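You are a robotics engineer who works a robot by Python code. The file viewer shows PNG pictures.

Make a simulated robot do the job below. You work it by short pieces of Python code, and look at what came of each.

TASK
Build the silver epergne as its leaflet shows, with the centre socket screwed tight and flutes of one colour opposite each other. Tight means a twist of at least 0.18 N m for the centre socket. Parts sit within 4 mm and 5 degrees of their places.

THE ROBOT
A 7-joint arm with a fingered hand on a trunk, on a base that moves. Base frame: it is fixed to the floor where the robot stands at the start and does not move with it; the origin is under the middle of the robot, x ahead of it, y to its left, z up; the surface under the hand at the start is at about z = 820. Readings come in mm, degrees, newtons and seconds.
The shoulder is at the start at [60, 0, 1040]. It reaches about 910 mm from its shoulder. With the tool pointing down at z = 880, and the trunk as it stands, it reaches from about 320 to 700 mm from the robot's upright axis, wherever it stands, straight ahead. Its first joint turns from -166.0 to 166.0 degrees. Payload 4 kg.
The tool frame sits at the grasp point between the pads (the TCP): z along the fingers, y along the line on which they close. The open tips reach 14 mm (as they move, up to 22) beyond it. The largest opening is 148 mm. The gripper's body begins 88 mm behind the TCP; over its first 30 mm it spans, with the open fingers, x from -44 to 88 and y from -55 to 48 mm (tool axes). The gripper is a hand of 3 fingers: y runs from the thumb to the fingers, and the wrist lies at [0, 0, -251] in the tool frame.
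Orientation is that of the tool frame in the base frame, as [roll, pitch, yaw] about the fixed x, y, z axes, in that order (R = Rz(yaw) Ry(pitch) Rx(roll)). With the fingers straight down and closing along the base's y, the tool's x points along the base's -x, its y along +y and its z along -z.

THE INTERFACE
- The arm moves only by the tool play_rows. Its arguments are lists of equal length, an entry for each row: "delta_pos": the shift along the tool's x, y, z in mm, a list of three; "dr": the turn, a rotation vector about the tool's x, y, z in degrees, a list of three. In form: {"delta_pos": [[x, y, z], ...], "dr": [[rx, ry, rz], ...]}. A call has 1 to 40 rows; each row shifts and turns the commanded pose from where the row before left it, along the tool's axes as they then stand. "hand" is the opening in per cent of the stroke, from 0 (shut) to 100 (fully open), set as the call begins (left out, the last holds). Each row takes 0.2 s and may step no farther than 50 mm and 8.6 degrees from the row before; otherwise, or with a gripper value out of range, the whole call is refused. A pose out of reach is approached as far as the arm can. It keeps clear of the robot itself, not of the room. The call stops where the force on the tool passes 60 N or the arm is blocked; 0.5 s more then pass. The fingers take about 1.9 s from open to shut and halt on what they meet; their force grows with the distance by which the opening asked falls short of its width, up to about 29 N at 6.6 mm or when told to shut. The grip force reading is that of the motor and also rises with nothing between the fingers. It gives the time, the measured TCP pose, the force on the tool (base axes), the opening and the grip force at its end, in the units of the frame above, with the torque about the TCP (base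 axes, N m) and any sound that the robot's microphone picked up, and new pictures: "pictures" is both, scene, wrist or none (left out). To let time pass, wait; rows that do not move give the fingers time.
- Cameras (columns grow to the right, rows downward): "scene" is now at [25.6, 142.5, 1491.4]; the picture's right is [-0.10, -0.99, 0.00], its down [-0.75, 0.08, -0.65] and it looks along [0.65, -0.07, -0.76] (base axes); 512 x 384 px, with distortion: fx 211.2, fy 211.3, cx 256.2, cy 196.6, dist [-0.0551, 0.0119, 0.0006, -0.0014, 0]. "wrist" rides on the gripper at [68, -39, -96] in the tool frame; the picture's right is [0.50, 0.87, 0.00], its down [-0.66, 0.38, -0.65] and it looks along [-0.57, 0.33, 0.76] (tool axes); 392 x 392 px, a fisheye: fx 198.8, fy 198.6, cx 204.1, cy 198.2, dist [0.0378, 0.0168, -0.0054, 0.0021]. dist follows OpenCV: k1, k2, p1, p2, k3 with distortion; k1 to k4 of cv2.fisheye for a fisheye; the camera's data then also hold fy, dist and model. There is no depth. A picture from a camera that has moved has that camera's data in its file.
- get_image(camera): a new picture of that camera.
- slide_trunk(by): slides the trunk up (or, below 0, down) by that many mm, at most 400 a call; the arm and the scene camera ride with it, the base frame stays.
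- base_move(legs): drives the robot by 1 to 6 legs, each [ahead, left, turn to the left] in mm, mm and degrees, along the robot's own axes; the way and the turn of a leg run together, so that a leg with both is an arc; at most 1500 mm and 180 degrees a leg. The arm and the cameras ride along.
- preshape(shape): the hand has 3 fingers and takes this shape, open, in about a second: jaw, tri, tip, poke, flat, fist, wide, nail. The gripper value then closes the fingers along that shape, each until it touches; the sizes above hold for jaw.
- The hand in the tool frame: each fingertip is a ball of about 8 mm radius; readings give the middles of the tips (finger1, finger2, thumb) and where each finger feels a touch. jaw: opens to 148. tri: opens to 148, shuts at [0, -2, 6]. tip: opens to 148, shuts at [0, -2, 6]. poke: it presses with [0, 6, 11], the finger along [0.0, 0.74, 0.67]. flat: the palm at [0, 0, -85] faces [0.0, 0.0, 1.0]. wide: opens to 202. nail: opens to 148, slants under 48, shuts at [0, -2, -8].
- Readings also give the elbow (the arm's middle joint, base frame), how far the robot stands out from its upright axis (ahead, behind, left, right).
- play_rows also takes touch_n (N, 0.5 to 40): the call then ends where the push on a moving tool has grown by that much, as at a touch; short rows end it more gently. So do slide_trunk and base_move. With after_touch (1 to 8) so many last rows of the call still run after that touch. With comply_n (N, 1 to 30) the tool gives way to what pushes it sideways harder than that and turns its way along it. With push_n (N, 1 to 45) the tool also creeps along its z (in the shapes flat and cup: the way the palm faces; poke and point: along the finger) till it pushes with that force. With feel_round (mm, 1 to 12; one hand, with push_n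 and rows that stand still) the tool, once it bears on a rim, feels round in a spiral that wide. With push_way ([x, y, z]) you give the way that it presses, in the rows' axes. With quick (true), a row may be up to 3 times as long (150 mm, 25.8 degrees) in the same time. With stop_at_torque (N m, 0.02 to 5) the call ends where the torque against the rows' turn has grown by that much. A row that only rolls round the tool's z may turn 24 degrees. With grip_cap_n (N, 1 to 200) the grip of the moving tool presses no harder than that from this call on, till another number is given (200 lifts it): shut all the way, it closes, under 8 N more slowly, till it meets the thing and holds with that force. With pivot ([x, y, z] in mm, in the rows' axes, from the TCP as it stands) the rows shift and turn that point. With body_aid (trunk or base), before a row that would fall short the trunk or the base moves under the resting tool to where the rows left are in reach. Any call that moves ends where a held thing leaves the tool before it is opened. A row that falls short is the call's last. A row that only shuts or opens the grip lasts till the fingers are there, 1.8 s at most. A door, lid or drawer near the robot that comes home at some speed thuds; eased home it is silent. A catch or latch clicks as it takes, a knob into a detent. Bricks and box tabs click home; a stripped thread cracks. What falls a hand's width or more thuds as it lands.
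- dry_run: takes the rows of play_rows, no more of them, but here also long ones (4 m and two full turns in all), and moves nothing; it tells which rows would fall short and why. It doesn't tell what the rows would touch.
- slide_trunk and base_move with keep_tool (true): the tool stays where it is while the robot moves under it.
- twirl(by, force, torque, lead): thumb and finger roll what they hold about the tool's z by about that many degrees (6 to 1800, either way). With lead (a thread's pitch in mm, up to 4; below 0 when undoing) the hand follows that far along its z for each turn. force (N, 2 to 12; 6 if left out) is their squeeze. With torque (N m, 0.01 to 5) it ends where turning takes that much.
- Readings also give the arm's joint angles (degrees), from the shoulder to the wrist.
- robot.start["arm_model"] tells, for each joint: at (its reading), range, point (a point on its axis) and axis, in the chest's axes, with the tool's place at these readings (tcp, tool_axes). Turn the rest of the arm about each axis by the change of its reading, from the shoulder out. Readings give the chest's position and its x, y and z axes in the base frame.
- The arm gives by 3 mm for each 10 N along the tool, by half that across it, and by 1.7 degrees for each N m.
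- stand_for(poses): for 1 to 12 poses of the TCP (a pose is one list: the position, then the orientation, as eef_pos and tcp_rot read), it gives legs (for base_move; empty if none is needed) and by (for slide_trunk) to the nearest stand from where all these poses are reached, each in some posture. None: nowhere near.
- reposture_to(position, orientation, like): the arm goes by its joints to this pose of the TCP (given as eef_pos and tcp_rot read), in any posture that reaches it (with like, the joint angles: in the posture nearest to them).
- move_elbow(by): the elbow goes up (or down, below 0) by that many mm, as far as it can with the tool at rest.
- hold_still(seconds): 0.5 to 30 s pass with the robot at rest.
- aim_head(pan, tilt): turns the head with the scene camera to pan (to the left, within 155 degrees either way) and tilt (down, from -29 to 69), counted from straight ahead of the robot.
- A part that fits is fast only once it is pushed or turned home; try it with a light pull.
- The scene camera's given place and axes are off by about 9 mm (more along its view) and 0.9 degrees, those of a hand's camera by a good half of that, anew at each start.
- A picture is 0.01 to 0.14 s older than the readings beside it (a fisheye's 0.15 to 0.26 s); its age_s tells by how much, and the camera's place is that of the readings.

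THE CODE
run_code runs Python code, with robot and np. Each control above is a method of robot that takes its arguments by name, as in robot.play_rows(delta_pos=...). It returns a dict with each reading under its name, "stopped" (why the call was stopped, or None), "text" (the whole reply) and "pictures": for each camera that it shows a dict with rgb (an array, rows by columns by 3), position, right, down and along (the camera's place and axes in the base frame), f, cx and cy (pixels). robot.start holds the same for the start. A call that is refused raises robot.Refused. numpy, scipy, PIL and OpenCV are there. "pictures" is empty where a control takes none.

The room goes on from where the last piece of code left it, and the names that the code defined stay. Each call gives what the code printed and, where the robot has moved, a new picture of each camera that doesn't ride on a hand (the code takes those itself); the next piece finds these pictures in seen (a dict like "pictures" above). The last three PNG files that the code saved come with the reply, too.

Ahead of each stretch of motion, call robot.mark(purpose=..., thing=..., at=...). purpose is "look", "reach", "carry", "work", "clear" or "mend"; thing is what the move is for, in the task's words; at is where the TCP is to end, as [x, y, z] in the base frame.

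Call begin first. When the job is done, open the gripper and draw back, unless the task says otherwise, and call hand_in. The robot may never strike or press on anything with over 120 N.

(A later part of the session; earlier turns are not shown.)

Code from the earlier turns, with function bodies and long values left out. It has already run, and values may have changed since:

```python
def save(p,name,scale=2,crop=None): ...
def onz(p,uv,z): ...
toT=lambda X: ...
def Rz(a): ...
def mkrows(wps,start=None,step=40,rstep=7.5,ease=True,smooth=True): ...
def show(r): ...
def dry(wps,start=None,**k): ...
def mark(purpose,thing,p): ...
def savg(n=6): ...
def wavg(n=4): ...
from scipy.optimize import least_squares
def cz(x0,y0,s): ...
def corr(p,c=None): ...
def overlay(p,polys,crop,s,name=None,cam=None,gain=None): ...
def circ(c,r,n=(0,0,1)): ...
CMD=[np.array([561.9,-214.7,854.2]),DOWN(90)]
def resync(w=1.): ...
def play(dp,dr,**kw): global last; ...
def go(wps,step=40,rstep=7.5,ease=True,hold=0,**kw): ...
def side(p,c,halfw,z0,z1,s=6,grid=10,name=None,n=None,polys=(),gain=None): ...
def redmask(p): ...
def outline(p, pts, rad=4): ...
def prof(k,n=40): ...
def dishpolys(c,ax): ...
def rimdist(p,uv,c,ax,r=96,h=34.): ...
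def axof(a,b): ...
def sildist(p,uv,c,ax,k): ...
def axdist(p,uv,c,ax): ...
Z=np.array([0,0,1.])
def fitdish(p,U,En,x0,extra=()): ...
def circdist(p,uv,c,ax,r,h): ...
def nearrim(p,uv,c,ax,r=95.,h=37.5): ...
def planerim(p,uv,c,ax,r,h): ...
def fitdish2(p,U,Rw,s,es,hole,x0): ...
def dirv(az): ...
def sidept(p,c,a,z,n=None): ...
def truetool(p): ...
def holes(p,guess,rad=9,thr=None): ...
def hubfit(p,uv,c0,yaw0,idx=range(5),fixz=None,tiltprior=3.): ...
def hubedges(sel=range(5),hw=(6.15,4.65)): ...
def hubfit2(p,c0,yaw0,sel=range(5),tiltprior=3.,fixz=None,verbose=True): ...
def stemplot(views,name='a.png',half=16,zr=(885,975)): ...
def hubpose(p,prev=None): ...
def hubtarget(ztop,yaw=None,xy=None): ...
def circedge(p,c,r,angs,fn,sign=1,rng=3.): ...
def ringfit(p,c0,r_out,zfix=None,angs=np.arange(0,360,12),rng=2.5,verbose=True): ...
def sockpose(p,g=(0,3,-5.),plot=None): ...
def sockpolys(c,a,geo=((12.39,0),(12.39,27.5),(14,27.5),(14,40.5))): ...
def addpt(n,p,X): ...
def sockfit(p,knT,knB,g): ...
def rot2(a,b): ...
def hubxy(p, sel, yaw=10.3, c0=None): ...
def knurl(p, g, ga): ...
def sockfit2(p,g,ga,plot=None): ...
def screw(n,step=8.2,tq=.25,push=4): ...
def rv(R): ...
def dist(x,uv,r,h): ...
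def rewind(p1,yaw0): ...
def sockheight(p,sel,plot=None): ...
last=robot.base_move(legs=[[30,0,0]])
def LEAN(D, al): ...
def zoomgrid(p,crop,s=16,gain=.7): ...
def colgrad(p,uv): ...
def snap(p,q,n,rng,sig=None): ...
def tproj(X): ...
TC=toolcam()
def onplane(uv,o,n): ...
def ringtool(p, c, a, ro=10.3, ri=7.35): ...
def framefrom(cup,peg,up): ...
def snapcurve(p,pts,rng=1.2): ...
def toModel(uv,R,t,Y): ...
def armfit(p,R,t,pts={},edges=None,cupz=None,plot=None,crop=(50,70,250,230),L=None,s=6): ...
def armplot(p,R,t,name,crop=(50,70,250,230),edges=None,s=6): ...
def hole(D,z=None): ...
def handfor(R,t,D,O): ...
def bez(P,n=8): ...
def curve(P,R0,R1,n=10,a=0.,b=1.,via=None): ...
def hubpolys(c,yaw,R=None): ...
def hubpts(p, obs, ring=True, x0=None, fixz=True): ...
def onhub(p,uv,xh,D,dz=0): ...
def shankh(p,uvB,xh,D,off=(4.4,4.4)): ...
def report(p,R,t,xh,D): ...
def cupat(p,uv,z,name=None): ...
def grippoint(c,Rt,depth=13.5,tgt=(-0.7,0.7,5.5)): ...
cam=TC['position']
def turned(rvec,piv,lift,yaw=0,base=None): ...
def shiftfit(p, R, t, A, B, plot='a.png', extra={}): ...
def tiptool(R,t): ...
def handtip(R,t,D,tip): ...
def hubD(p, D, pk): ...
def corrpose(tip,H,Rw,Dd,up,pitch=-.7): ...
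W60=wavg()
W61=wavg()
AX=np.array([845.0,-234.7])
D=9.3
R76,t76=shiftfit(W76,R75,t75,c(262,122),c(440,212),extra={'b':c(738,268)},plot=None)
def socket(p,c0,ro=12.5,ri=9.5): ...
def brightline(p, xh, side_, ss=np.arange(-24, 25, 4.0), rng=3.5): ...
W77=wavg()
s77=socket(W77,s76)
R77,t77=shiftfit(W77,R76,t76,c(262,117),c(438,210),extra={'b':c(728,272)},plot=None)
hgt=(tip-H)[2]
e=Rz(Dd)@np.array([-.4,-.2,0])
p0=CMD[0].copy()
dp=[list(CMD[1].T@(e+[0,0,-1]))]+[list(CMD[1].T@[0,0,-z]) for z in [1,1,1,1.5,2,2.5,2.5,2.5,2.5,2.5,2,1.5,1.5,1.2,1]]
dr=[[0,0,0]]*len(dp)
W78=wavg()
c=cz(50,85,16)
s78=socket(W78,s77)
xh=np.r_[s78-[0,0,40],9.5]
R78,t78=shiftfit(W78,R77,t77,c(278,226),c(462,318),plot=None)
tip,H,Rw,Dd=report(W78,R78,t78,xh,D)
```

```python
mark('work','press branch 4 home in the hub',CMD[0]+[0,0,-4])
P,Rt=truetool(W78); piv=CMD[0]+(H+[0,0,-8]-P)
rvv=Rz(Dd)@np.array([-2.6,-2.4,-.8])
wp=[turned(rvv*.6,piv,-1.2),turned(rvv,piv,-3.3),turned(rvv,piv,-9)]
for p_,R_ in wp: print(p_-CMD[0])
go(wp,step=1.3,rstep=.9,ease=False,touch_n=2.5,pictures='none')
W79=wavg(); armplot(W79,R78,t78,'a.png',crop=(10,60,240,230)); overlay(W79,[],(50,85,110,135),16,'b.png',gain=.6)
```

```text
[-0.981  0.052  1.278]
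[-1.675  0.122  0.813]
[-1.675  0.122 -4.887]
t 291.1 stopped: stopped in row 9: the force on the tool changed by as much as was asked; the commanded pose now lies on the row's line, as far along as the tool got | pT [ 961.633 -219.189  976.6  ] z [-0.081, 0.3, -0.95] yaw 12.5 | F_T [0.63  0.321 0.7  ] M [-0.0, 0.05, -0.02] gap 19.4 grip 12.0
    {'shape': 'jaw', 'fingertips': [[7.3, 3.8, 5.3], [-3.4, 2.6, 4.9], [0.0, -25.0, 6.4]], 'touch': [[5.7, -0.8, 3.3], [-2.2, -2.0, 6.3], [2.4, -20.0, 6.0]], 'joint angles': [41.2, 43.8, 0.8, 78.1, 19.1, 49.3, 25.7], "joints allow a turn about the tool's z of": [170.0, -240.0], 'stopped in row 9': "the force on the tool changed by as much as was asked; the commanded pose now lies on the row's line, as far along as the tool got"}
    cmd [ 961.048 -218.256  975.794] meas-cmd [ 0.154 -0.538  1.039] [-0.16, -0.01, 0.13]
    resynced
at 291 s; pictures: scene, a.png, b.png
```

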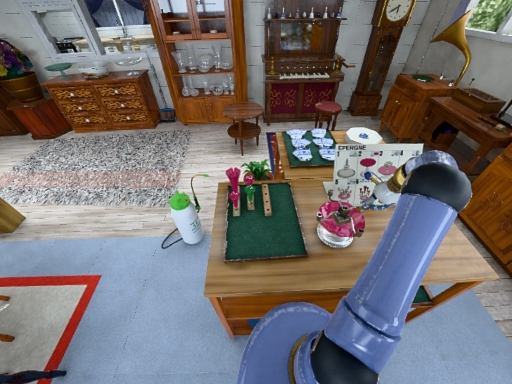

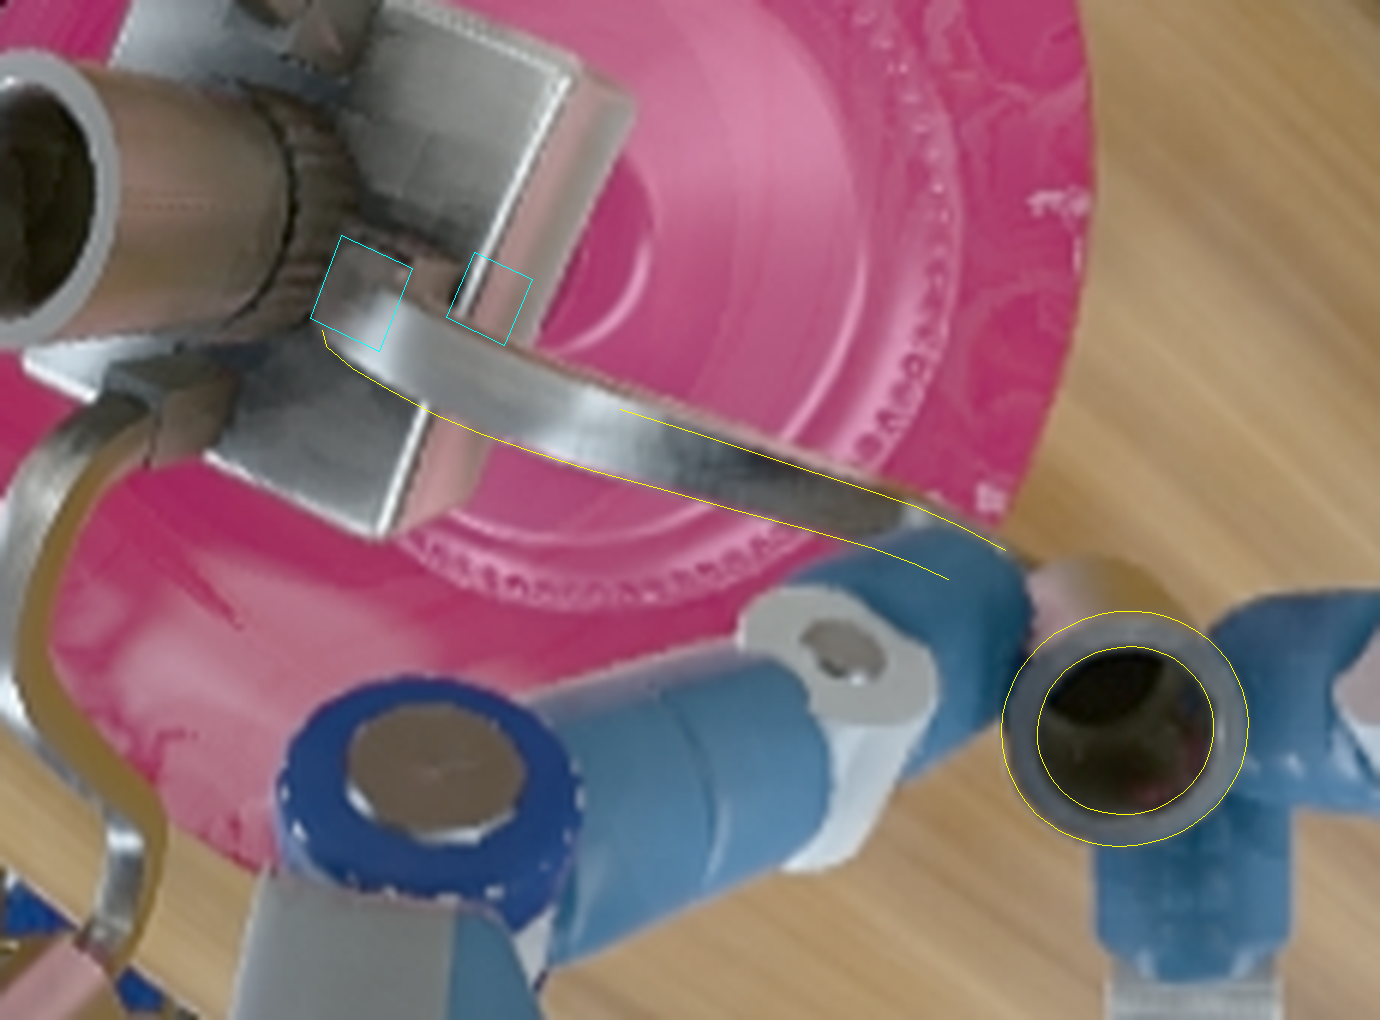

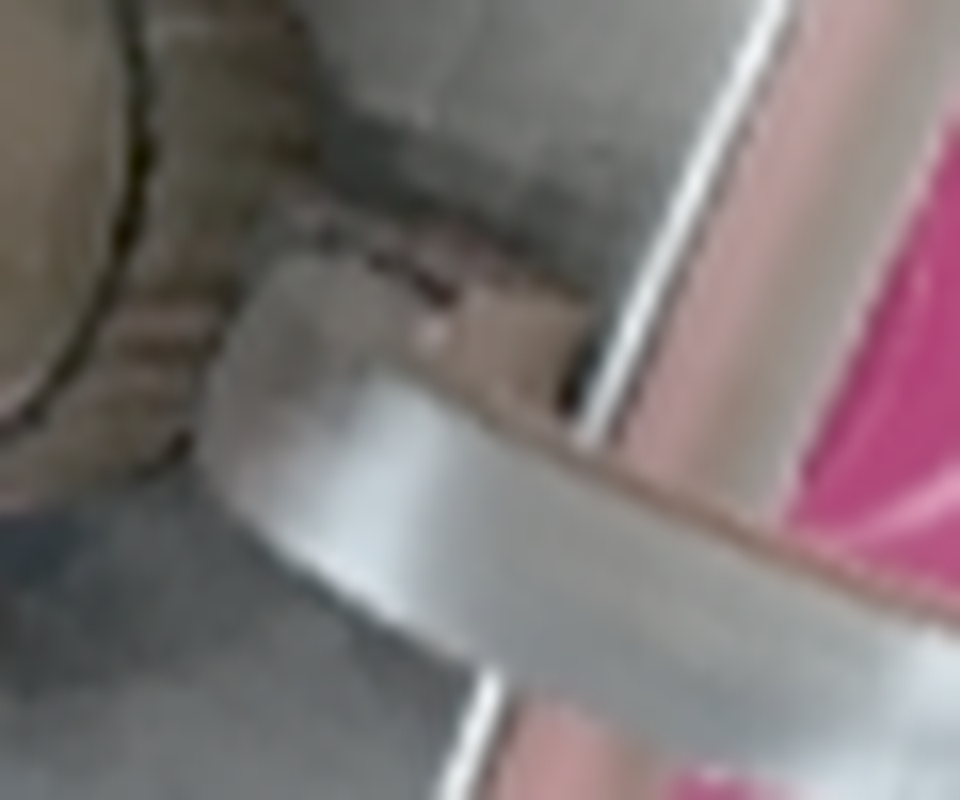

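```python
c=cz(50,85,16)
s79=socket(W79,s78); xh=np.r_[s79-[0,0,40],9.5]; print(s79,onhub(W79,c(600,305),xh,D))
print(shankh(W79,c(460,293),xh,D))
R79,t79=shiftfit(W79,R78,t78,c(278,197),c(460,293),plot=None); tip,H,Rw,Dd=report(W79,R79,t79,xh,D)
S79=savg(8); save(S79,'s.png',10,crop=(212,155,292,235))
save(W60,'a.png',7,crop=(205,245,325,375)); save(W61,'b.png',7,crop=(205,235,325,365))
```

```text
[ 846.525 -236.028  992.837] [4.717 4.852 0.   ]
(np.float64(12.1), np.float64(0.49))
cup [  8.378 -10.274 -10.262] peg [ -0.514 -93.478  29.536] pts res [[-0.2, 0.0], [0.1, 0.1]] rms 0.54
tip - hole (out, side, up) [ -0.192   0.021 -22.043]  turn (roll,pitch,yaw) [-0.268 -0.903  0.047]
at 291 s; pictures: s.png, a.png, b.png
```

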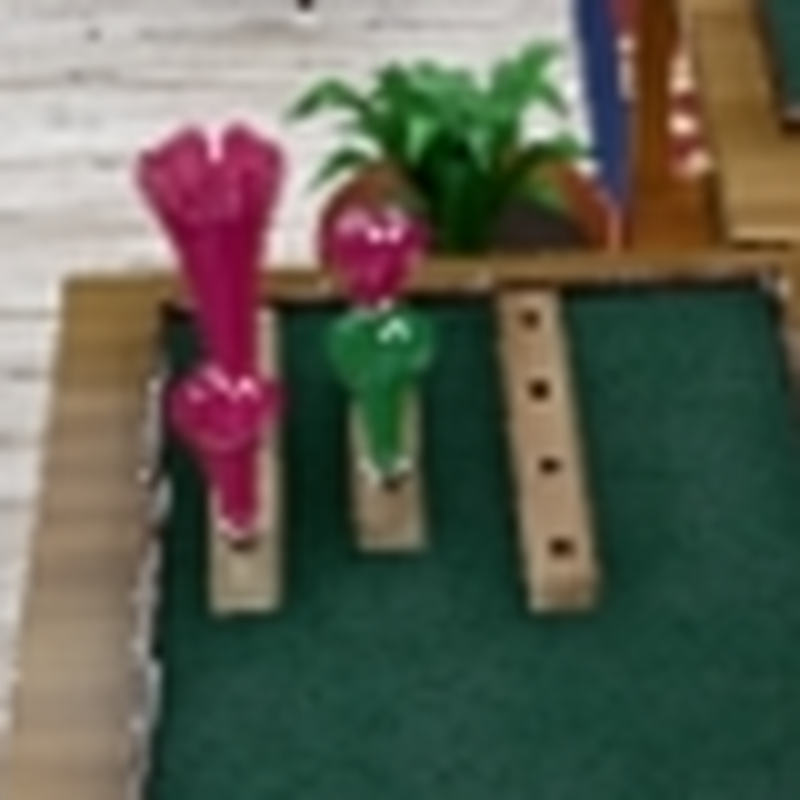

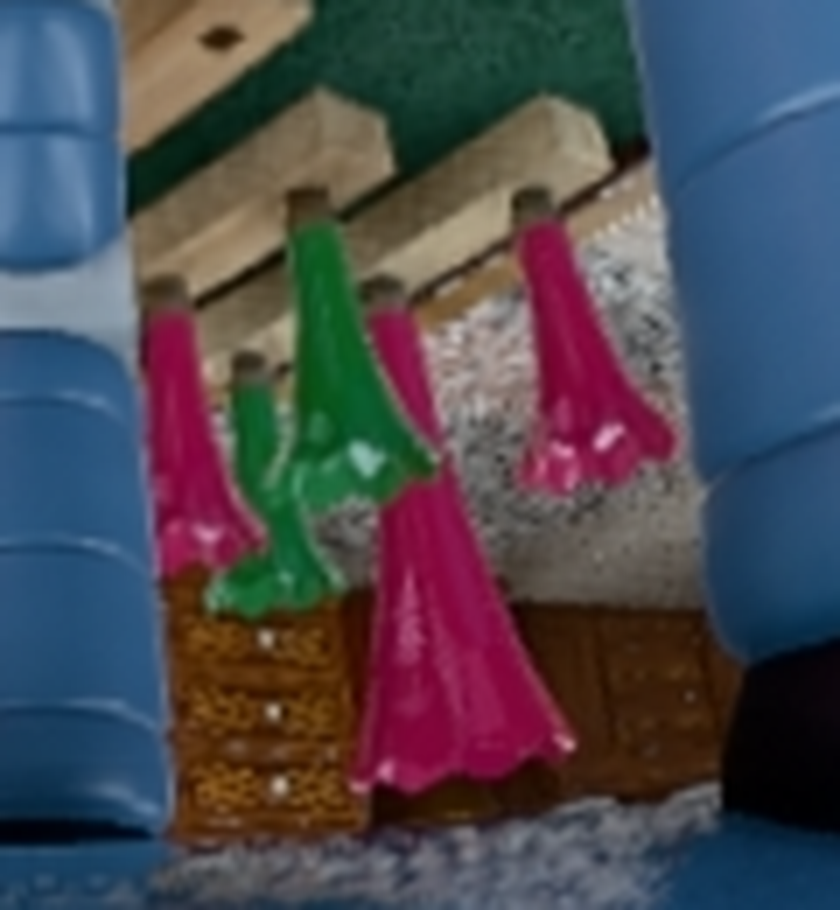

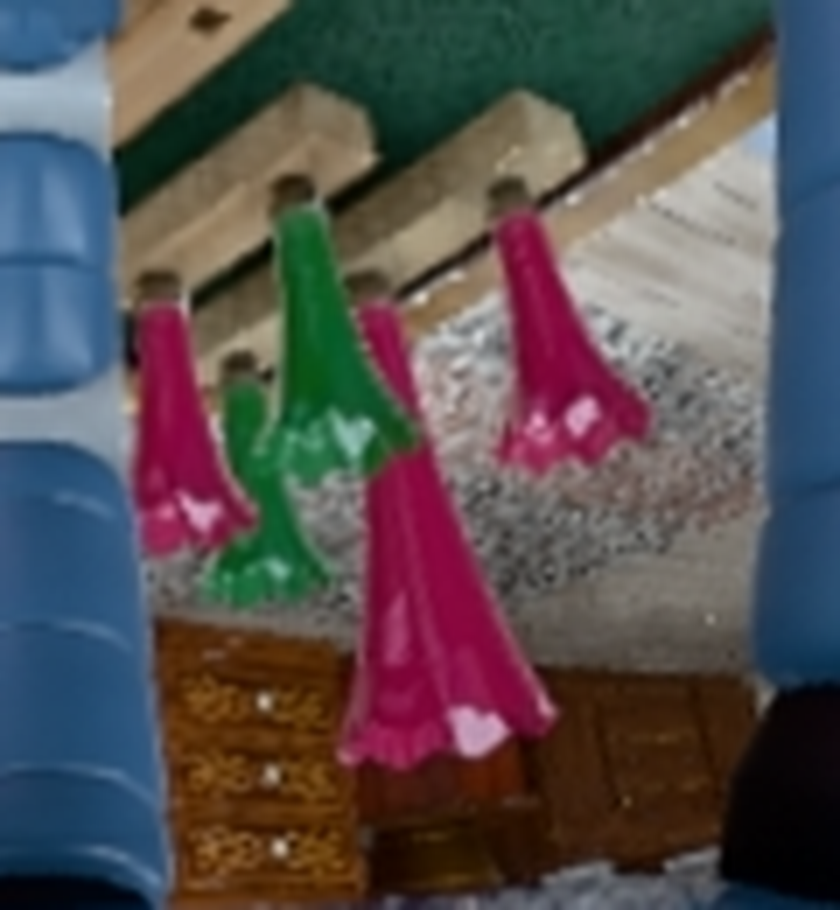

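```python
a=cz(205,245,7); b=cz(205,235,7); s=cz(212,155,10)
# top of ferrule / foot of the glass
pk={'red1':(a(540,224),b(514,212),s(238,533)),'green1':(a(312,222),b(299,207),s(388,468)),'red2':(a(170,310),b(160,303),None),'big':(a(390,308),b(374,302),None),'green2':(a(254,380),b(243,380),None)}
for k,(u1,u2,u3) in pk.items():
    print(k,[np.round(toT(onz(corr(p_),np.array(u_),z_)),1) for p_,u_ in ((W60,u1),(W61,u2),(S79,u3)) if u_ is not None for z_ in (858,864)])
print('rack ends',toT(onz(corr(S79),np.array([s(213,590),s(281,590),s(358,530),s(426,530),s(560,546),s(529,318)]),852)))
side(W61,[406,-80],60,825,975,s=6,name='a.png',gain=.7); side(W61,[406,-8],70,825,1045,s=4,name='b.png',gain=.7); side(W60,[476,-45],60,825,975,s=6,name='c.png',gain=.7);
```

```text
red1 [array([400.7, -71.7, 858. ]), array([411.2, -78.3, 864. ]), array([406.9, -75.1, 858. ]), array([416. , -80.8, 864. ]), array([409.8, -79. , 858. ]), array([410.4, -84.4, 864. ])]
green1 [array([476.5, -38.5, 858. ]), array([485., -46., 864.]), array([479.7, -42.5, 858. ]), array([487. , -48.9, 864. ]), array([482.9, -43. , 858. ]), array([482.9, -48.7, 864. ])]
red2 [array([476.7,  32.8, 858. ]), array([485.1,  23.2, 864. ]), array([480.2,  30.2, 858. ]), array([487.5,  22. , 864. ])]
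big [array([403.9,  -3.5, 858. ]), array([414.4, -12. , 864. ]), array([408.3,  -6.9, 858. ]), array([417.3, -14.2, 864. ])]
green2 [array([406. ,  67.9, 858. ]), array([416.4,  57.4, 864. ]), array([410.1,  65. , 858. ]), array([419.1,  55.9, 864. ])]
rack ends [[ 397.589 -108.233  852.   ]
 [ 429.263 -110.959  852.   ]
 [ 466.615  -76.72   852.   ]
 [ 498.997  -79.557  852.   ]
 [ 561.587  -95.225  852.   ]
 [ 562.674   64.59   852.   ]]
at 291 s; pictures: a.png, b.png, c.png
```

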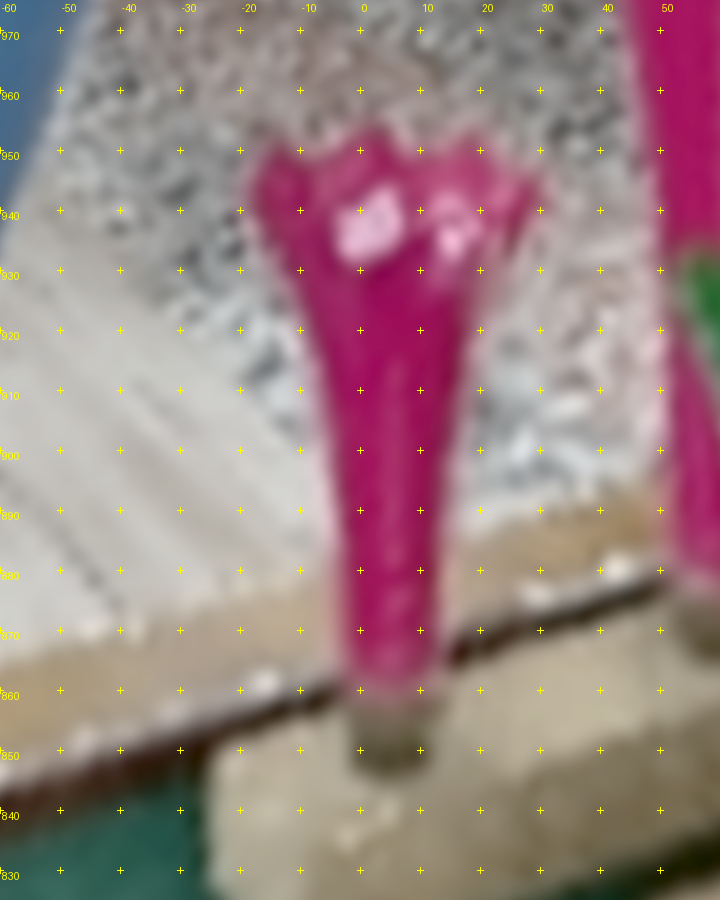

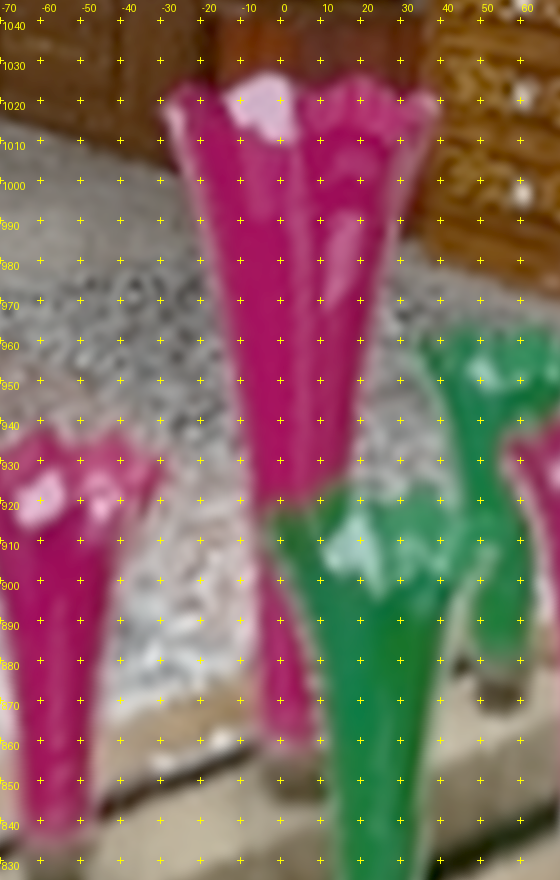

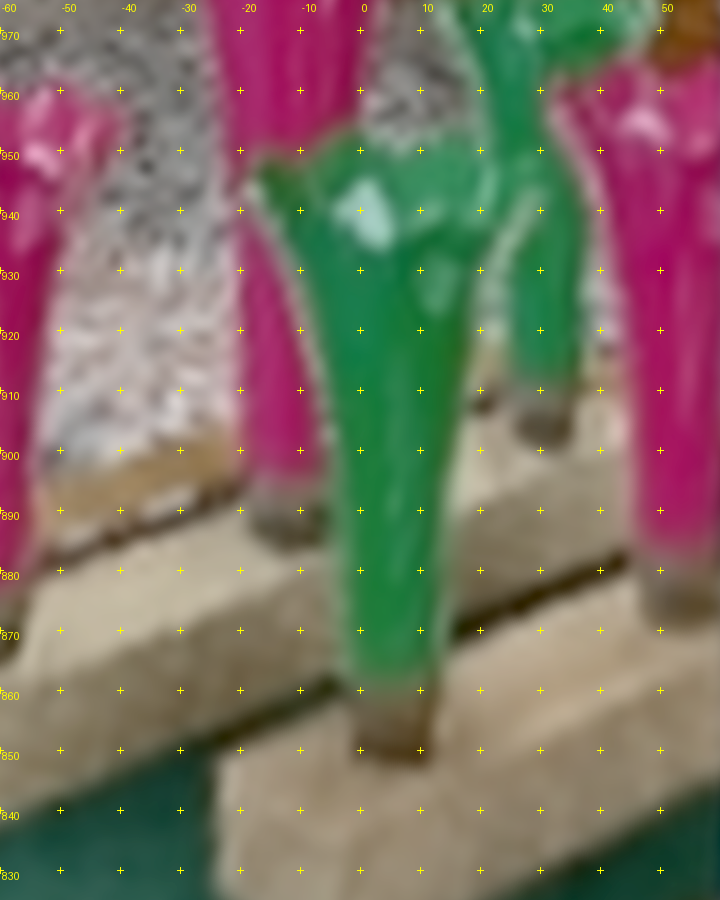

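```python
n1=np.array([.5,-.866,0]); e1=np.array([.866,.5,0])
for nm,uvs in (('34%',[(583,303),(695,371)]),('28%',[(566,309),(678,374)]),('shut',[(494,344),(602,396)])):
    X=[onplane(np.array(u)/2,n1*o,n1)[0] for u,o in zip(uvs,(9,11))]
    print(nm,[(round(x@e1,1),round(x[2],1)) for x in X])
nt=np.array([1.,0,0])
for nm,uvs in (('34%',[(271,326),(134,373)]),('shut',[(299,335),(164,377)])):
    X=[onplane(np.array(u)/2,nt*o,nt)[0] for u,o in zip(uvs,(9,11))]
    print('thumb',nm,[(round(x[1],1),round(x[2],1)) for x in X])
for j in robot.start['arm_model'] if isinstance(robot.start['arm_model'],list) else [robot.start['arm_model']]: print(j)
```

```text
34% [(np.float64(49.1), np.float64(-13.9)), (np.float64(57.9), np.float64(-46.9))]
28% [(np.float64(45.0), np.float64(-13.4)), (np.float64(55.1), np.float64(-46.0))]
shut [(np.float64(26.5), np.float64(-14.3)), (np.float64(42.0), np.float64(-43.8))]
thumb 34% [(np.float64(-41.3), np.float64(-17.3)), (np.float64(-58.1), np.float64(-46.7))]
thumb shut [(np.float64(-34.8), np.float64(-16.2)), (np.float64(-53.4), np.float64(-44.9))]
{'at': [-1.25, 0.77, 13.88, 96.3, -0.19, 82.95, -74.85], 'range': [[-164.0, 164.0], [-84.0, 118.0], [-147.0, 147.0], [2.0, 147.0], [-164.0, 164.0], [-115.0, 115.0], [-172.0, 172.0]], 'point': [[60.0, -0.1, -161.7], [60.0, -0.1, 0.2], [61.3, -0.1, 101.2], [99.8, 9.5, 336.3], [203.3, 37.4, 359.8], [413.9, 94.4, 332.8], [413.9, 94.4, 262.8]], 'axis': [[0.0, 0.0001, -1.0], [-0.0217, 0.9998, 0.0001], [0.0135, 0.0002, 0.9999], [-0.2609, 0.9654, 0.0033], [0.958, 0.2593, -0.1227], [-0.2613, 0.9653, 0.0], [0.0001, 0.0, -1.0]], 'slides': [False, False, False, False, False, False, False], 'tcp': [413.9, 94.4, 82.2], 'tool_axes': [[-1.0, 0.0, -0.0001], [0.0, 1.0, 0.0], [0.0001, 0.0, -1.0]]}
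at 291 s; pictures: none, as the robot has not moved
```

```python
def handpts(op):
    # balls (centre, radius) of the three fingers at an opening in per cent
    f=lambda a,b,c_:np.interp(op,[0,28,34,60],[a,b,c_,c_+(c_-b)*4.])
    out=[]
    for e,rr in (([.866,.5,0],(f(8.5,29,33.5),f(26.5,45,49),f(42,55,58))),([-.866,.5,0],(f(8.5,29,33.5),f(26.5,45,49),f(42,55,58))),([0,-1,0],(f(8,27.5,33),f(26,39,43),f(42,55,58)))):
        e=np.array(e); J=[e*rr[0]+[0,0,5.7],e*rr[1]+[0,0,-14],e*rr[2]+[0,0,-46],e*36+[0,0,-92]]; rad=[8,9.5,11,13]
        out.append([(J[i]*(1-s)+J[i+1]*s,rad[i]*(1-s)+rad[i+1]*s) for i in range(3) for s in np.linspace(0,1,6)])
    return out
PS=np.array([[832,7],[861,7],[863,8],[880,8.6],[900,9.8],[910,11.2],[920,13],[930,16.5],[940,21.5],[947,25]])
PB=np.array([[832,9],[861,9],[865,9.2],[900,11],[950,16],[990,23.5],[1022,35]])
def flutedist(X,base,prof):
    hs=np.arange(prof[0,0],prof[-1,0]+.1,1.); rs=np.interp(hs,*prof.T); r=np.linalg.norm(X[:2]-base[:2])
    return np.hypot(np.maximum(r-rs,0),X[2]-hs).min()
for zg in (888,894,900):
  for pit in (10,18):
    for yc,op in ((-7,30),(-9,32),(-9,36)):
        R_=LEAN(0,90-pit); G_=np.array([0,0,zg])-R_@[0,yc,5.5]
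        cl=[min(flutedist(G_+R_@(c_+[0,0,-b]),np.zeros(2),PS)-r for c_,r in F for b in (0,5,10)) for F in handpts(op)]
        low=min((G_+R_@c_)[2]-r for c_,r in handpts(op)[1])
        print(zg,pit,yc,op,np.round(cl,1),'lowest',round(low))
```

```text
888 10 -7 30 [2.  6.7 5.2] lowest 838
888 10 -9 32 [4.5 9.6 5.1] lowest 837
888 10 -9 36 [ 5.2 11.5  8.6] lowest 836
888 18 -7 30 [1.8 7.6 5.2] lowest 846
888 18 -9 32 [ 4.1 10.4  5.1] lowest 845
888 18 -9 36 [ 4.2 12.3  8.6] lowest 843
894 10 -7 30 [0.5 6.5 4.9] lowest 844
894 10 -9 32 [2.6 9.3 4.7] lowest 843
894 10 -9 36 [ 2.8 10.9  8.2] lowest 842
894 18 -7 30 [-0.4  7.4  4.9] lowest 852
894 18 -9 32 [ 1.4 10.2  4.7] lowest 851
894 18 -9 36 [ 1.5 11.9  8.2] lowest 849
900 10 -7 30 [-1.8  6.3  4.4] lowest 850
900 10 -9 32 [0.  9.1 4.3] lowest 849
900 10 -9 36 [ 0.1 10.7  7.7] lowest 848
900 18 -7 30 [-3.1  7.2  4.4] lowest 858
900 18 -9 32 [-1.  10.   4.3] lowest 857
900 18 -9 36 [-0.8 11.7  7.7] lowest 855
at 291 s; pictures: none, as the robot has not moved
```

```python
def SIDE(A,pit=18): return LEAN(A-90,90-pit)
def tcpfor(X,R_,yc=-9): return np.array(X,float)-R_@[0,yc,5.5]
FL={'red1':(412,-78),'green1':(483,-43),'big':(412,-8),'red2':(483,29),'green2':(413,63)}
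cupxy=lambda D:np.array(AX)+108.5*dirv(D)
def P_(xy,z,A,back=0,pit=18): R_=SIDE(A,pit); return (tcpfor([*xy,z],R_)-R_[:,2]*back,R_)
st=[(CMD[0]+[-3,-10,40],CMD[1]),(np.array([750,-230,1070.]),SIDE(95,48))]
seqs={'red1':[P_(FL['red1'],887,90,60),P_(FL['red1'],887,90),P_(FL['red1'],960,90),P_(cupxy(99.3),1060,97),P_(cupxy(99.3),1016,97)],
'green1':[P_(FL['green1'],887,90,60),P_(FL['green1'],887,90),P_(FL['green1'],960,90),P_(cupxy(9.3),1060,70),P_(cupxy(9.3),1016,70),P_(cupxy(9.3),1016,70,60)],
'big':[P_(FL['big'],915,90,60),P_(FL['big'],915,90),P_(FL['big'],960,90),P_(AX,1090,60),P_(AX,1049,60),P_(AX,1049,60,70)],
'red2':[P_(FL['red2'],887,90,60),P_(FL['red2'],887,90),P_(FL['red2'],960,90),P_((720,-330),1070,50),P_(cupxy(279.3),1060,35),P_(cupxy(279.3),1016,35),P_(cupxy(279.3),1016,35,50)],
'green2':[P_(FL['green2'],887,90,60),P_(FL['green2'],887,90),P_(FL['green2'],960,90),P_(cupxy(189.3),1060,70),P_(cupxy(189.3),1016,70),P_(cupxy(189.3),1016,70,50)]}
for k,sq in seqs.items():
    print(k,end=' '); dp,dr=mkrows(st+sq,start=CMD,step=50,rstep=10,ease=False); d=robot.dry_run(delta_pos=dp,dr=dr); print(len(dp),d['text'].split('\n')[0])
```

```text
red1 25 every row is in reach
green1 27 every row is in reach
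big 28 would fall short: row 28 (row 28: joint 4 at its end (1 is at the shoulder); short by 41.0 mm and 0.0 degrees; the last pose is in reach with the trunk moved by -150.0 mm; with body_aid the robot looks for a place from which the rows are in reach)
red2 29 would fall short: row 23, 24 (row 23: joint 4 at its end (1 is at the shoulder); short by 32.0 mm and 3.0 degrees; the last pose is in reach with the trunk moved by -200.0 mm; with body_aid the robot looks for a place from which the rows are in reach)
green2 28 would fall short: row 26, 28 (row 26: joint 4 at its end (1 is at the shoulder); short by 38.0 mm and 2.0 degrees; the last pose is in reach with the trunk moved by -250.0 mm; with body_aid the robot looks for a place from which the rows are in reach)
at 291 s; pictures: scene
```

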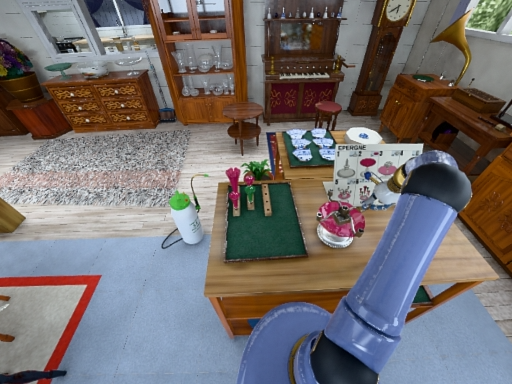

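```python
p0=CMD[0].copy(); up=np.array([0,-8,34.])
mark('clear','branch 4',p0+[-4,-16,70])
dp,dr=mkrows([(p0+up,CMD[1]),(p0+[-4,-16,70],CMD[1])],start=CMD,step=16)
play([[0,0,0]]*2+dp,[[0,0,0]]*2+dr,hand=35,pictures='none')
W80=wavg(); save(W80,'w.png',2.5)
print(last['robot x, y, heading'],toT([*last['robot x, y, heading'][:2],0]))
```

```text
t 294.6 stopped: None | pT [ 957.126 -233.707 1047.7  ] z [-0.079, 0.301, -0.95] yaw 12.4 | F_T [0.316 0.002 0.3  ] M [-0.03, -0.01, -0.01] gap 52.3 grip 0.0
    {'shape': 'jaw', 'fingertips': [[29.5, 17.2, 5.3], [-29.1, 16.7, 5.7], [-0.3, -33.9, 6.4]], 'joint angles': [41.3, 36.3, -0.3, 78.3, 18.2, 56.5, 27.4], "joints allow a turn about the tool's z of": [160.0, -240.0]}
    cmd [ 957.202 -234.794 1046.833] meas-cmd [-0.102  0.434  0.723] [-0.02, -0.12, -0.06]
[828.0, -547.3, 108.2] [ 618.35  -776.379    0.   ]
at 295 s; pictures: scene, w.png
```

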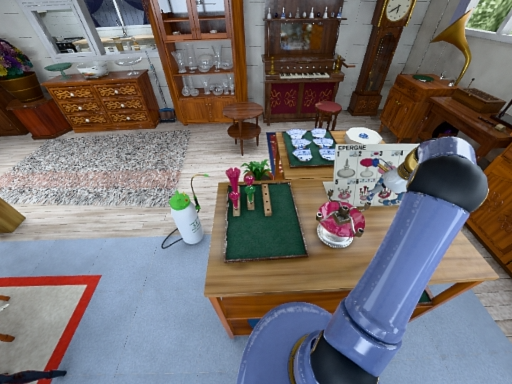

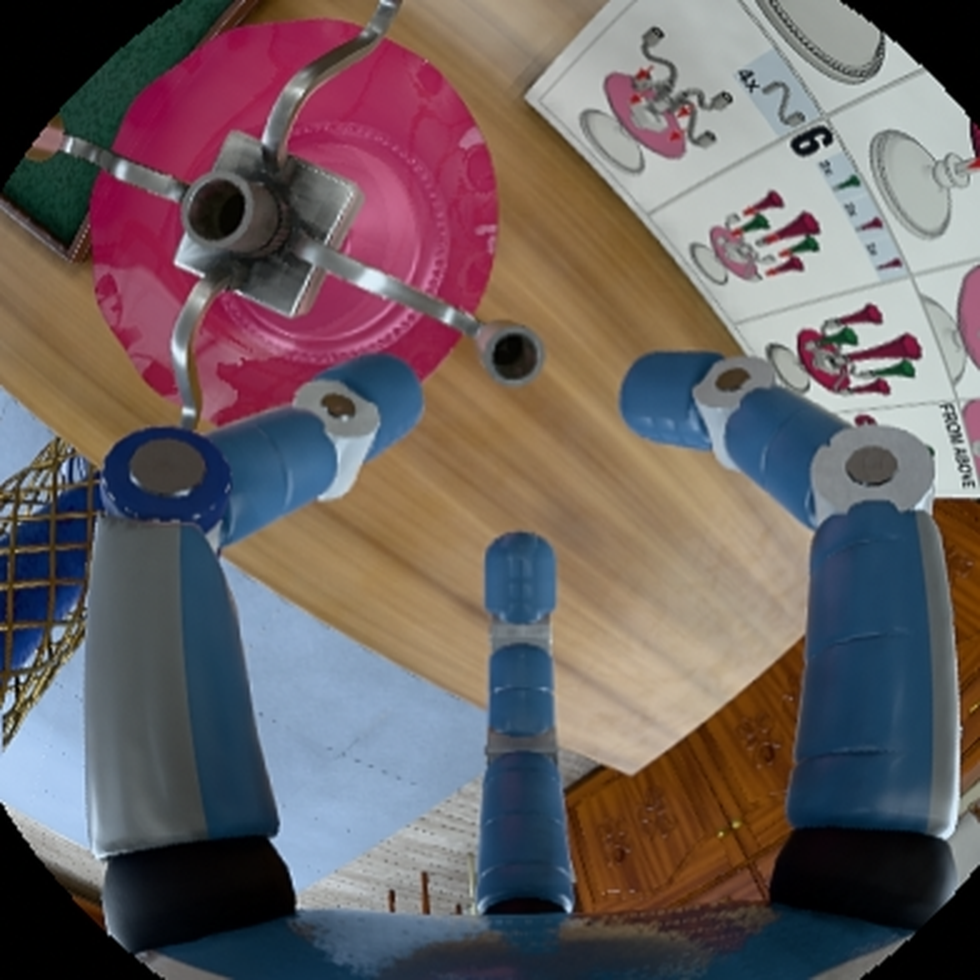

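```python
s80=socket(W80,[*AX,992.5]); c,w4,_=cupat(W80,(512/2.5,353/2.5),987); print('rel. to socket',w4-s80,np.hypot(*(w4-s80)[:2]),np.degrees(np.arctan2(*(w4-s80)[1::-1])))
G5,R5=P_(FL['red1'],887,90)
mark('reach','first red flute',G5)
last=robot.base_move(legs=[[-40,118,0]]); show(last); resync(); print(last['robot x, y, heading'],toT([*last['robot x, y, heading'][:2],0]))
S81=savg(8); save(S81,'s.png',2)
A5=G5-R5[:,2]*60
wp=curve([CMD[0],CMD[0]+[-200,10,20],A5+[30,-60,110],A5],CMD[1],R5,14,0.05,.92)
for p_,R_ in wp: print(np.round(p_),np.round(R_[:,2],2))
d=dry(wp+[(G5,R5)],start=CMD)
```

```text
cup tool [ 0.237 -0.04  62.75 ] world [ 953.894 -216.555  988.859] at given z [ 954.299 -216.582  987.   ] tool-frame at given z [-0.446  0.374 64.476]
rel. to socket [106.363  19.842  -5.726] 108.19781782712326 10.567305259669816
t 296.1 stopped: None | pT [ 839.186 -273.404 1046.9  ] z [-0.081, 0.302, -0.95] yaw 12.5 | F_T [-0.471 -0.478 -0.5  ] M [0.04, 0.03, -0.01] gap 52.3 grip 0.1
    {'shape': 'jaw', 'fingertips': [[29.5, 17.2, 5.3], [-29.1, 16.7, 5.7], [-0.3, -33.9, 6.4]], 'joint angles': [41.3, 36.3, -0.3, 78.3, 18.2, 56.4, 27.4]}
[728.4, -618.1, 108.2] [ 501.746 -812.936    0.   ]
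[ 797. -272. 1051.] [-0.08  0.32 -0.94]
[ 755. -267. 1052.] [-0.08  0.4  -0.91]
[ 714. -261. 1051.] [-0.08  0.47 -0.88]
[ 675. -254. 1048.] [-0.08  0.53 -0.84]
[ 637. -246. 1042.] [-0.07  0.6  -0.8 ]
[ 600. -236. 1035.] [-0.07  0.66 -0.75]
[ 567. -226. 1026.] [-0.06  0.72 -0.69]
[ 535. -215. 1015.] [-0.06  0.77 -0.64]
[ 507. -204. 1002.] [-0.05  0.82 -0.58]
[ 482. -191.  987.] [-0.04  0.86 -0.51]
[ 461. -179.  970.] [-0.02  0.9  -0.44]
[ 443. -166.  951.] [-0.01  0.93 -0.37]
[ 430. -153.  930.] [ 0.    0.95 -0.31]
[ 421. -140.  907.] [ 0.    0.95 -0.31]
15 rows: every row is in reach
fingertips at the last pose, as now bent (base frame): [[437.0, 69.0, 915.0], [442.0, 53.0, 859.0], [391.0, 46.0, 887.0]]
at 296 s; pictures: scene, s.png
```

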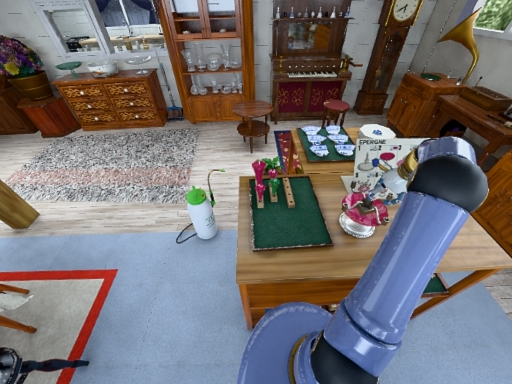

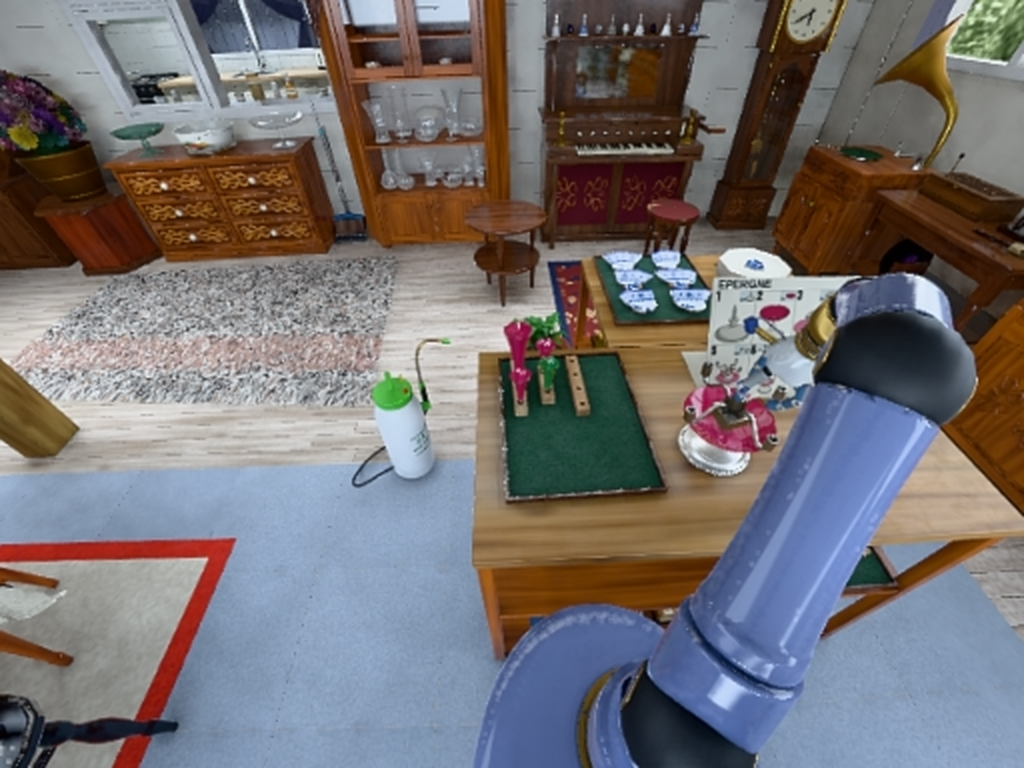

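```python
go(wp,step=30,rstep=4.5,hold=1,hand=34,pictures='none')
W82=wavg(); save(W82,'w.png',2.5)
```

```text
t 300.1 stopped: None | pT [ 419.476 -139.976  906.2  ] z [-0.001, 0.951, -0.309] yaw 0.1 | F_T [-0.252 -0.128 -0.4  ] M [-0.01, 0.01, -0.02] gap 51.1 grip 0.1
    {'shape': 'jaw', 'fingertips': [[27.4, 16.3, 4.7], [-29.1, 16.7, 5.7], [0.8, -33.4, 5.7]], 'joint angles': [36.0, 81.6, 56.5, 115.3, 2.5, -71.3, 30.3], "joints allow a turn about the tool's z of": [180.0, -360.0]}
    cmd [ 421.    -140.294  907.241] meas-cmd [-0.829  0.792 -0.619] [0.02, -0.14, 0.06]
at 300 s; pictures: scene, w.png
```

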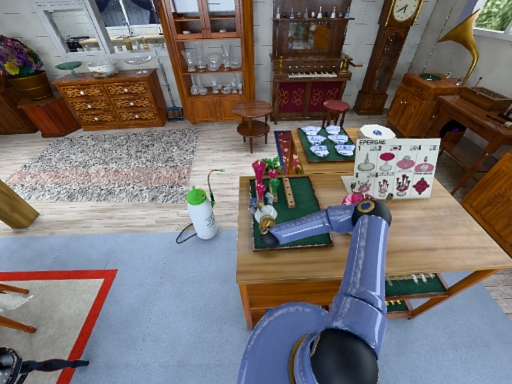

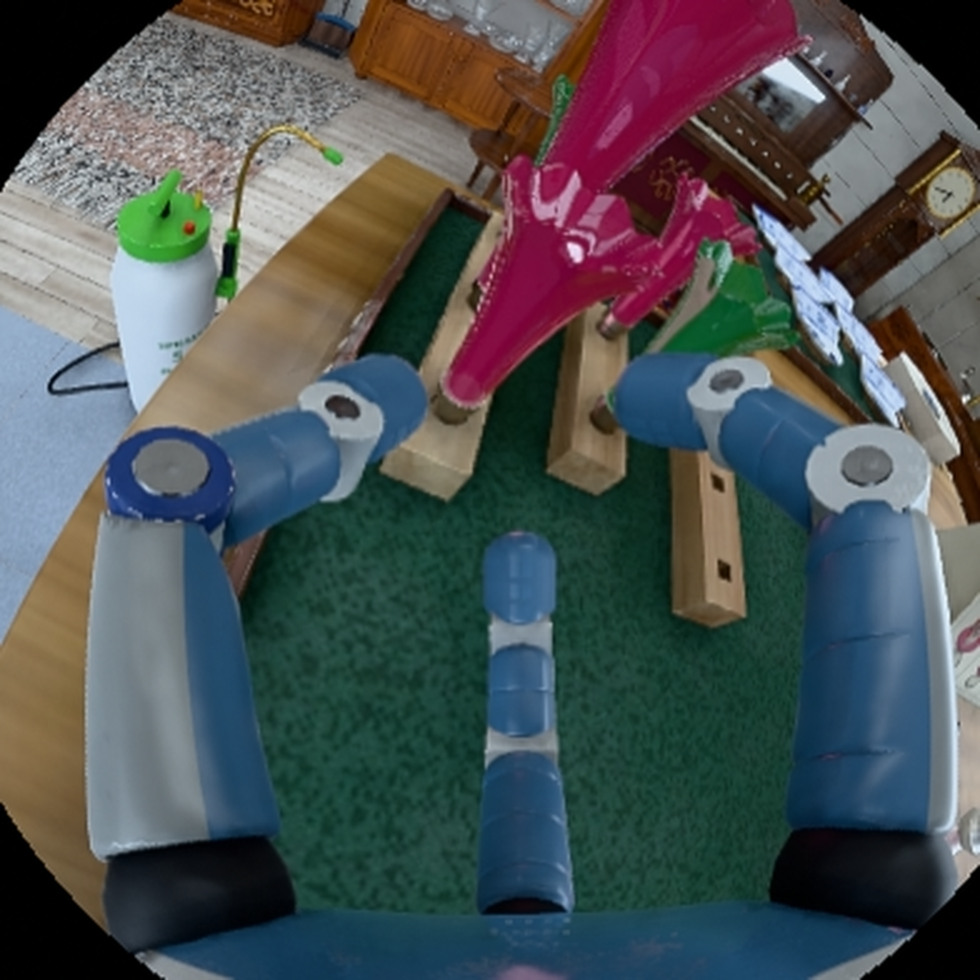

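```python
print('elbow',toT(last['elbow']))
def sil(base,axis,prof,camp,hs):
    # silhouette points (left, right) of a body of revolution; heights counted from the point 'base' (h=0 at z=852 in the rack)
    axis=np.array(axis,float); axis/=np.linalg.norm(axis); hs=np.array(hs,float); z=hs+852
    r=np.interp(z,*prof.T); dr_=(np.interp(z+1.5,*prof.T)-np.interp(z-1.5,*prof.T))/3
    Cc=base+hs[:,None]*axis; v=camp-Cc; va=v@axis; vp=v-va[:,None]*axis; d=np.linalg.norm(vp,axis=1); e1=vp/d[:,None]; e2=np.cross(axis,e1)
    cs=np.clip((r+dr_*va)/d,-1,1); sn=np.sqrt(1-cs**2)
    return [Cc+r[:,None]*(cs[:,None]*e1+s*sn[:,None]*e2) for s in (-1,1)]
def fluteplot(p,base,axis,prof,name,crop,s=6,h0=0,rings=(0,9)):
    hs=np.arange(h0,prof[-1,0]-852,2.); L,R_=sil(base,axis,prof,cam,hs); axis=np.array(axis)/np.linalg.norm(axis)
    pl=[(L,'yellow'),(R_,'yellow')]+[(circ(base+h*axis,np.interp(h+852,*prof.T),axis),'cyan') for h in list(rings)+[prof[-1,0]-852]]
    overlay(p,pl,crop,s,name,cam=TC,gain=.7)
P,Rt=truetool(W82); b0=Rt.T@(np.array([412,-78,852.])-P)
fluteplot(W82,b0,Rt.T@Z,PS,'a.png',(150,50,290,210),s=7)
overlay(W82,[],(160,140,210,185),18,'b.png',gain=.7);
```

```text
elbow [ 674.702 -463.794 1167.9  ]
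at 300 s; pictures: a.png, b.png
```

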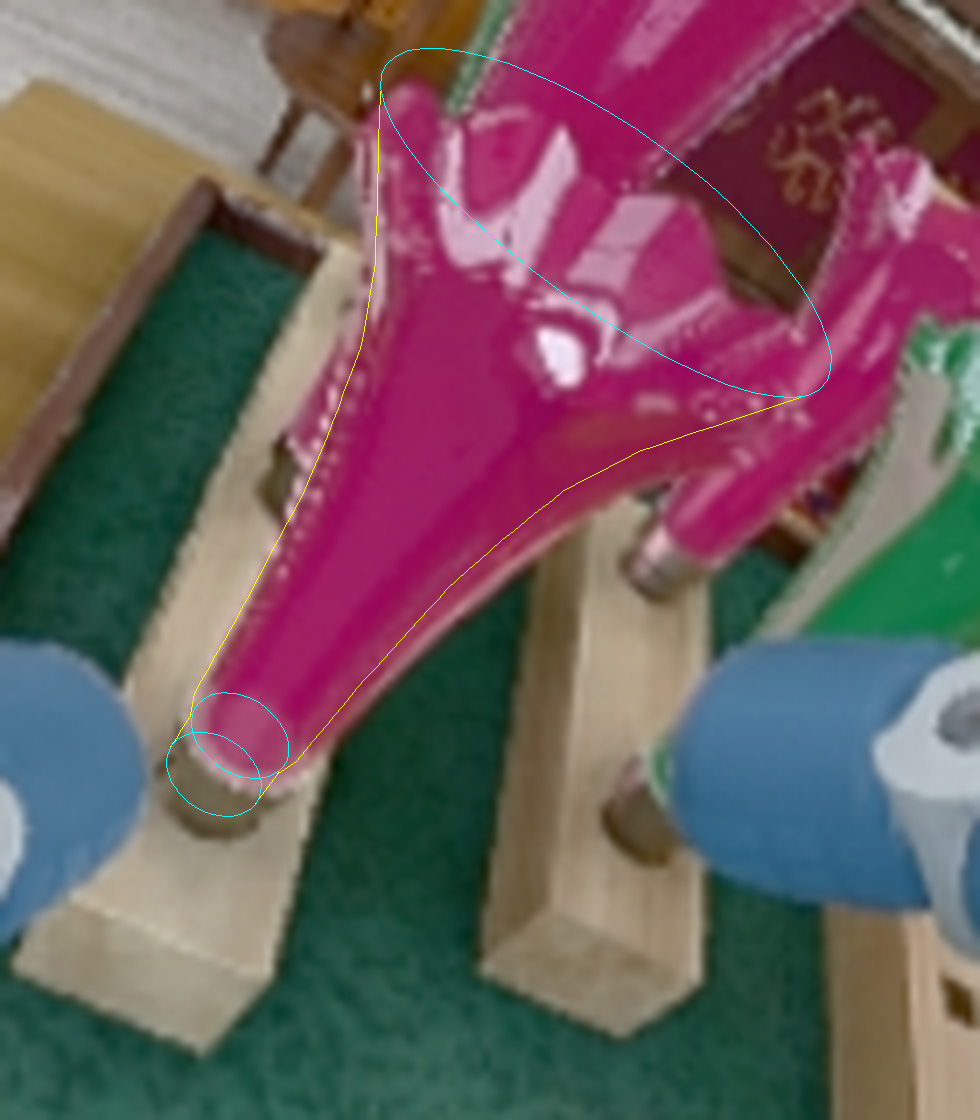

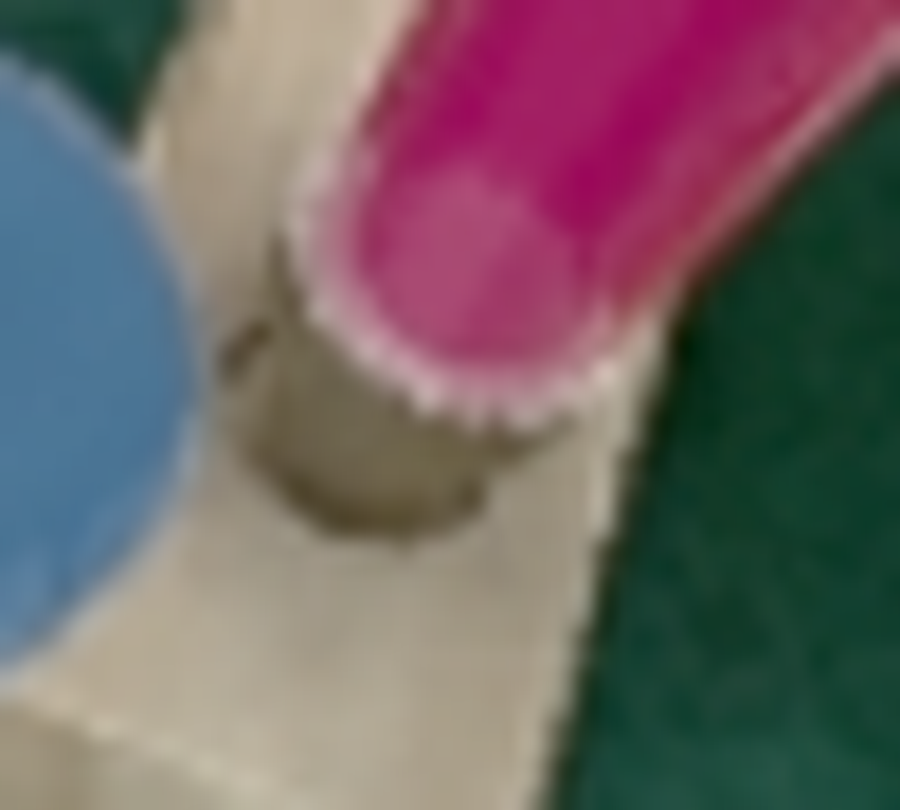

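```python
a=cz(150,50,7); b=cz(160,140,18); C=corr(W82)
def edgeh(p,ub,ut,zb=828):
    X=toT(onz(corr(p),np.array(ub),zb)); zs=np.arange(835,870,.1); e=[np.linalg.norm(toT(onz(corr(p),np.array(ut),z))[:2]-X[:2]) for z in zs]; return np.round(X,1),round(zs[np.argmin(e)],1),round(min(e),1)
print(edgeh(W82,a(205,1056),a(274,977)),edgeh(W82,a(622,1040),a(705,980)),edgeh(W82,a(478,967),a(550,906)),edgeh(W82,a(13,967),a(72,898)))
for z in (848,850,852):
    Q=toT(onz(C,np.array([b(222,365),b(232,430),b(270,490),b(330,532),b(400,543),b(460,525),b(488,485),b(262,322)]),z))[:,:2]
    o=least_squares(lambda x:np.linalg.norm(Q-x[:2],axis=1)-x[2],[412,-79,7]); print(z,o.x,toT(onz(C,np.array([a(72,898),a(274,977)]),z))[:,:2].ravel())
```

```text
(array([ 427.3, -105.6,  828. ]), np.float64(852.0), np.float64(0.2)) (array([497.6, -71.2, 828. ]), np.float64(850.6), np.float64(0.1)) (array([468.1, -70. , 828. ]), np.float64(848.8), np.float64(0.3)) (array([ 397.6, -104.1,  828. ]), np.float64(849.0), np.float64(2.3))
848 [412.96  -78.182   7.856] [ 399.962 -103.749  428.383 -102.62 ]
850 [412.563 -79.963   7.747] [ 399.746 -105.175  427.773 -104.061]
852 [412.167 -81.744   7.637] [ 399.53  -106.6    427.162 -105.502]
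at 300 s; pictures: none, as the robot has not moved
```

```python
side(W82,[412.5,-80],40,835,965,s=8,name='a.png',gain=.7,grid=5);
side(S81,[412.5,-80],40,835,965,s=6,name='b.png',gain=.7,grid=10);
```

```text
at 300 s; pictures: a.png, b.png
```

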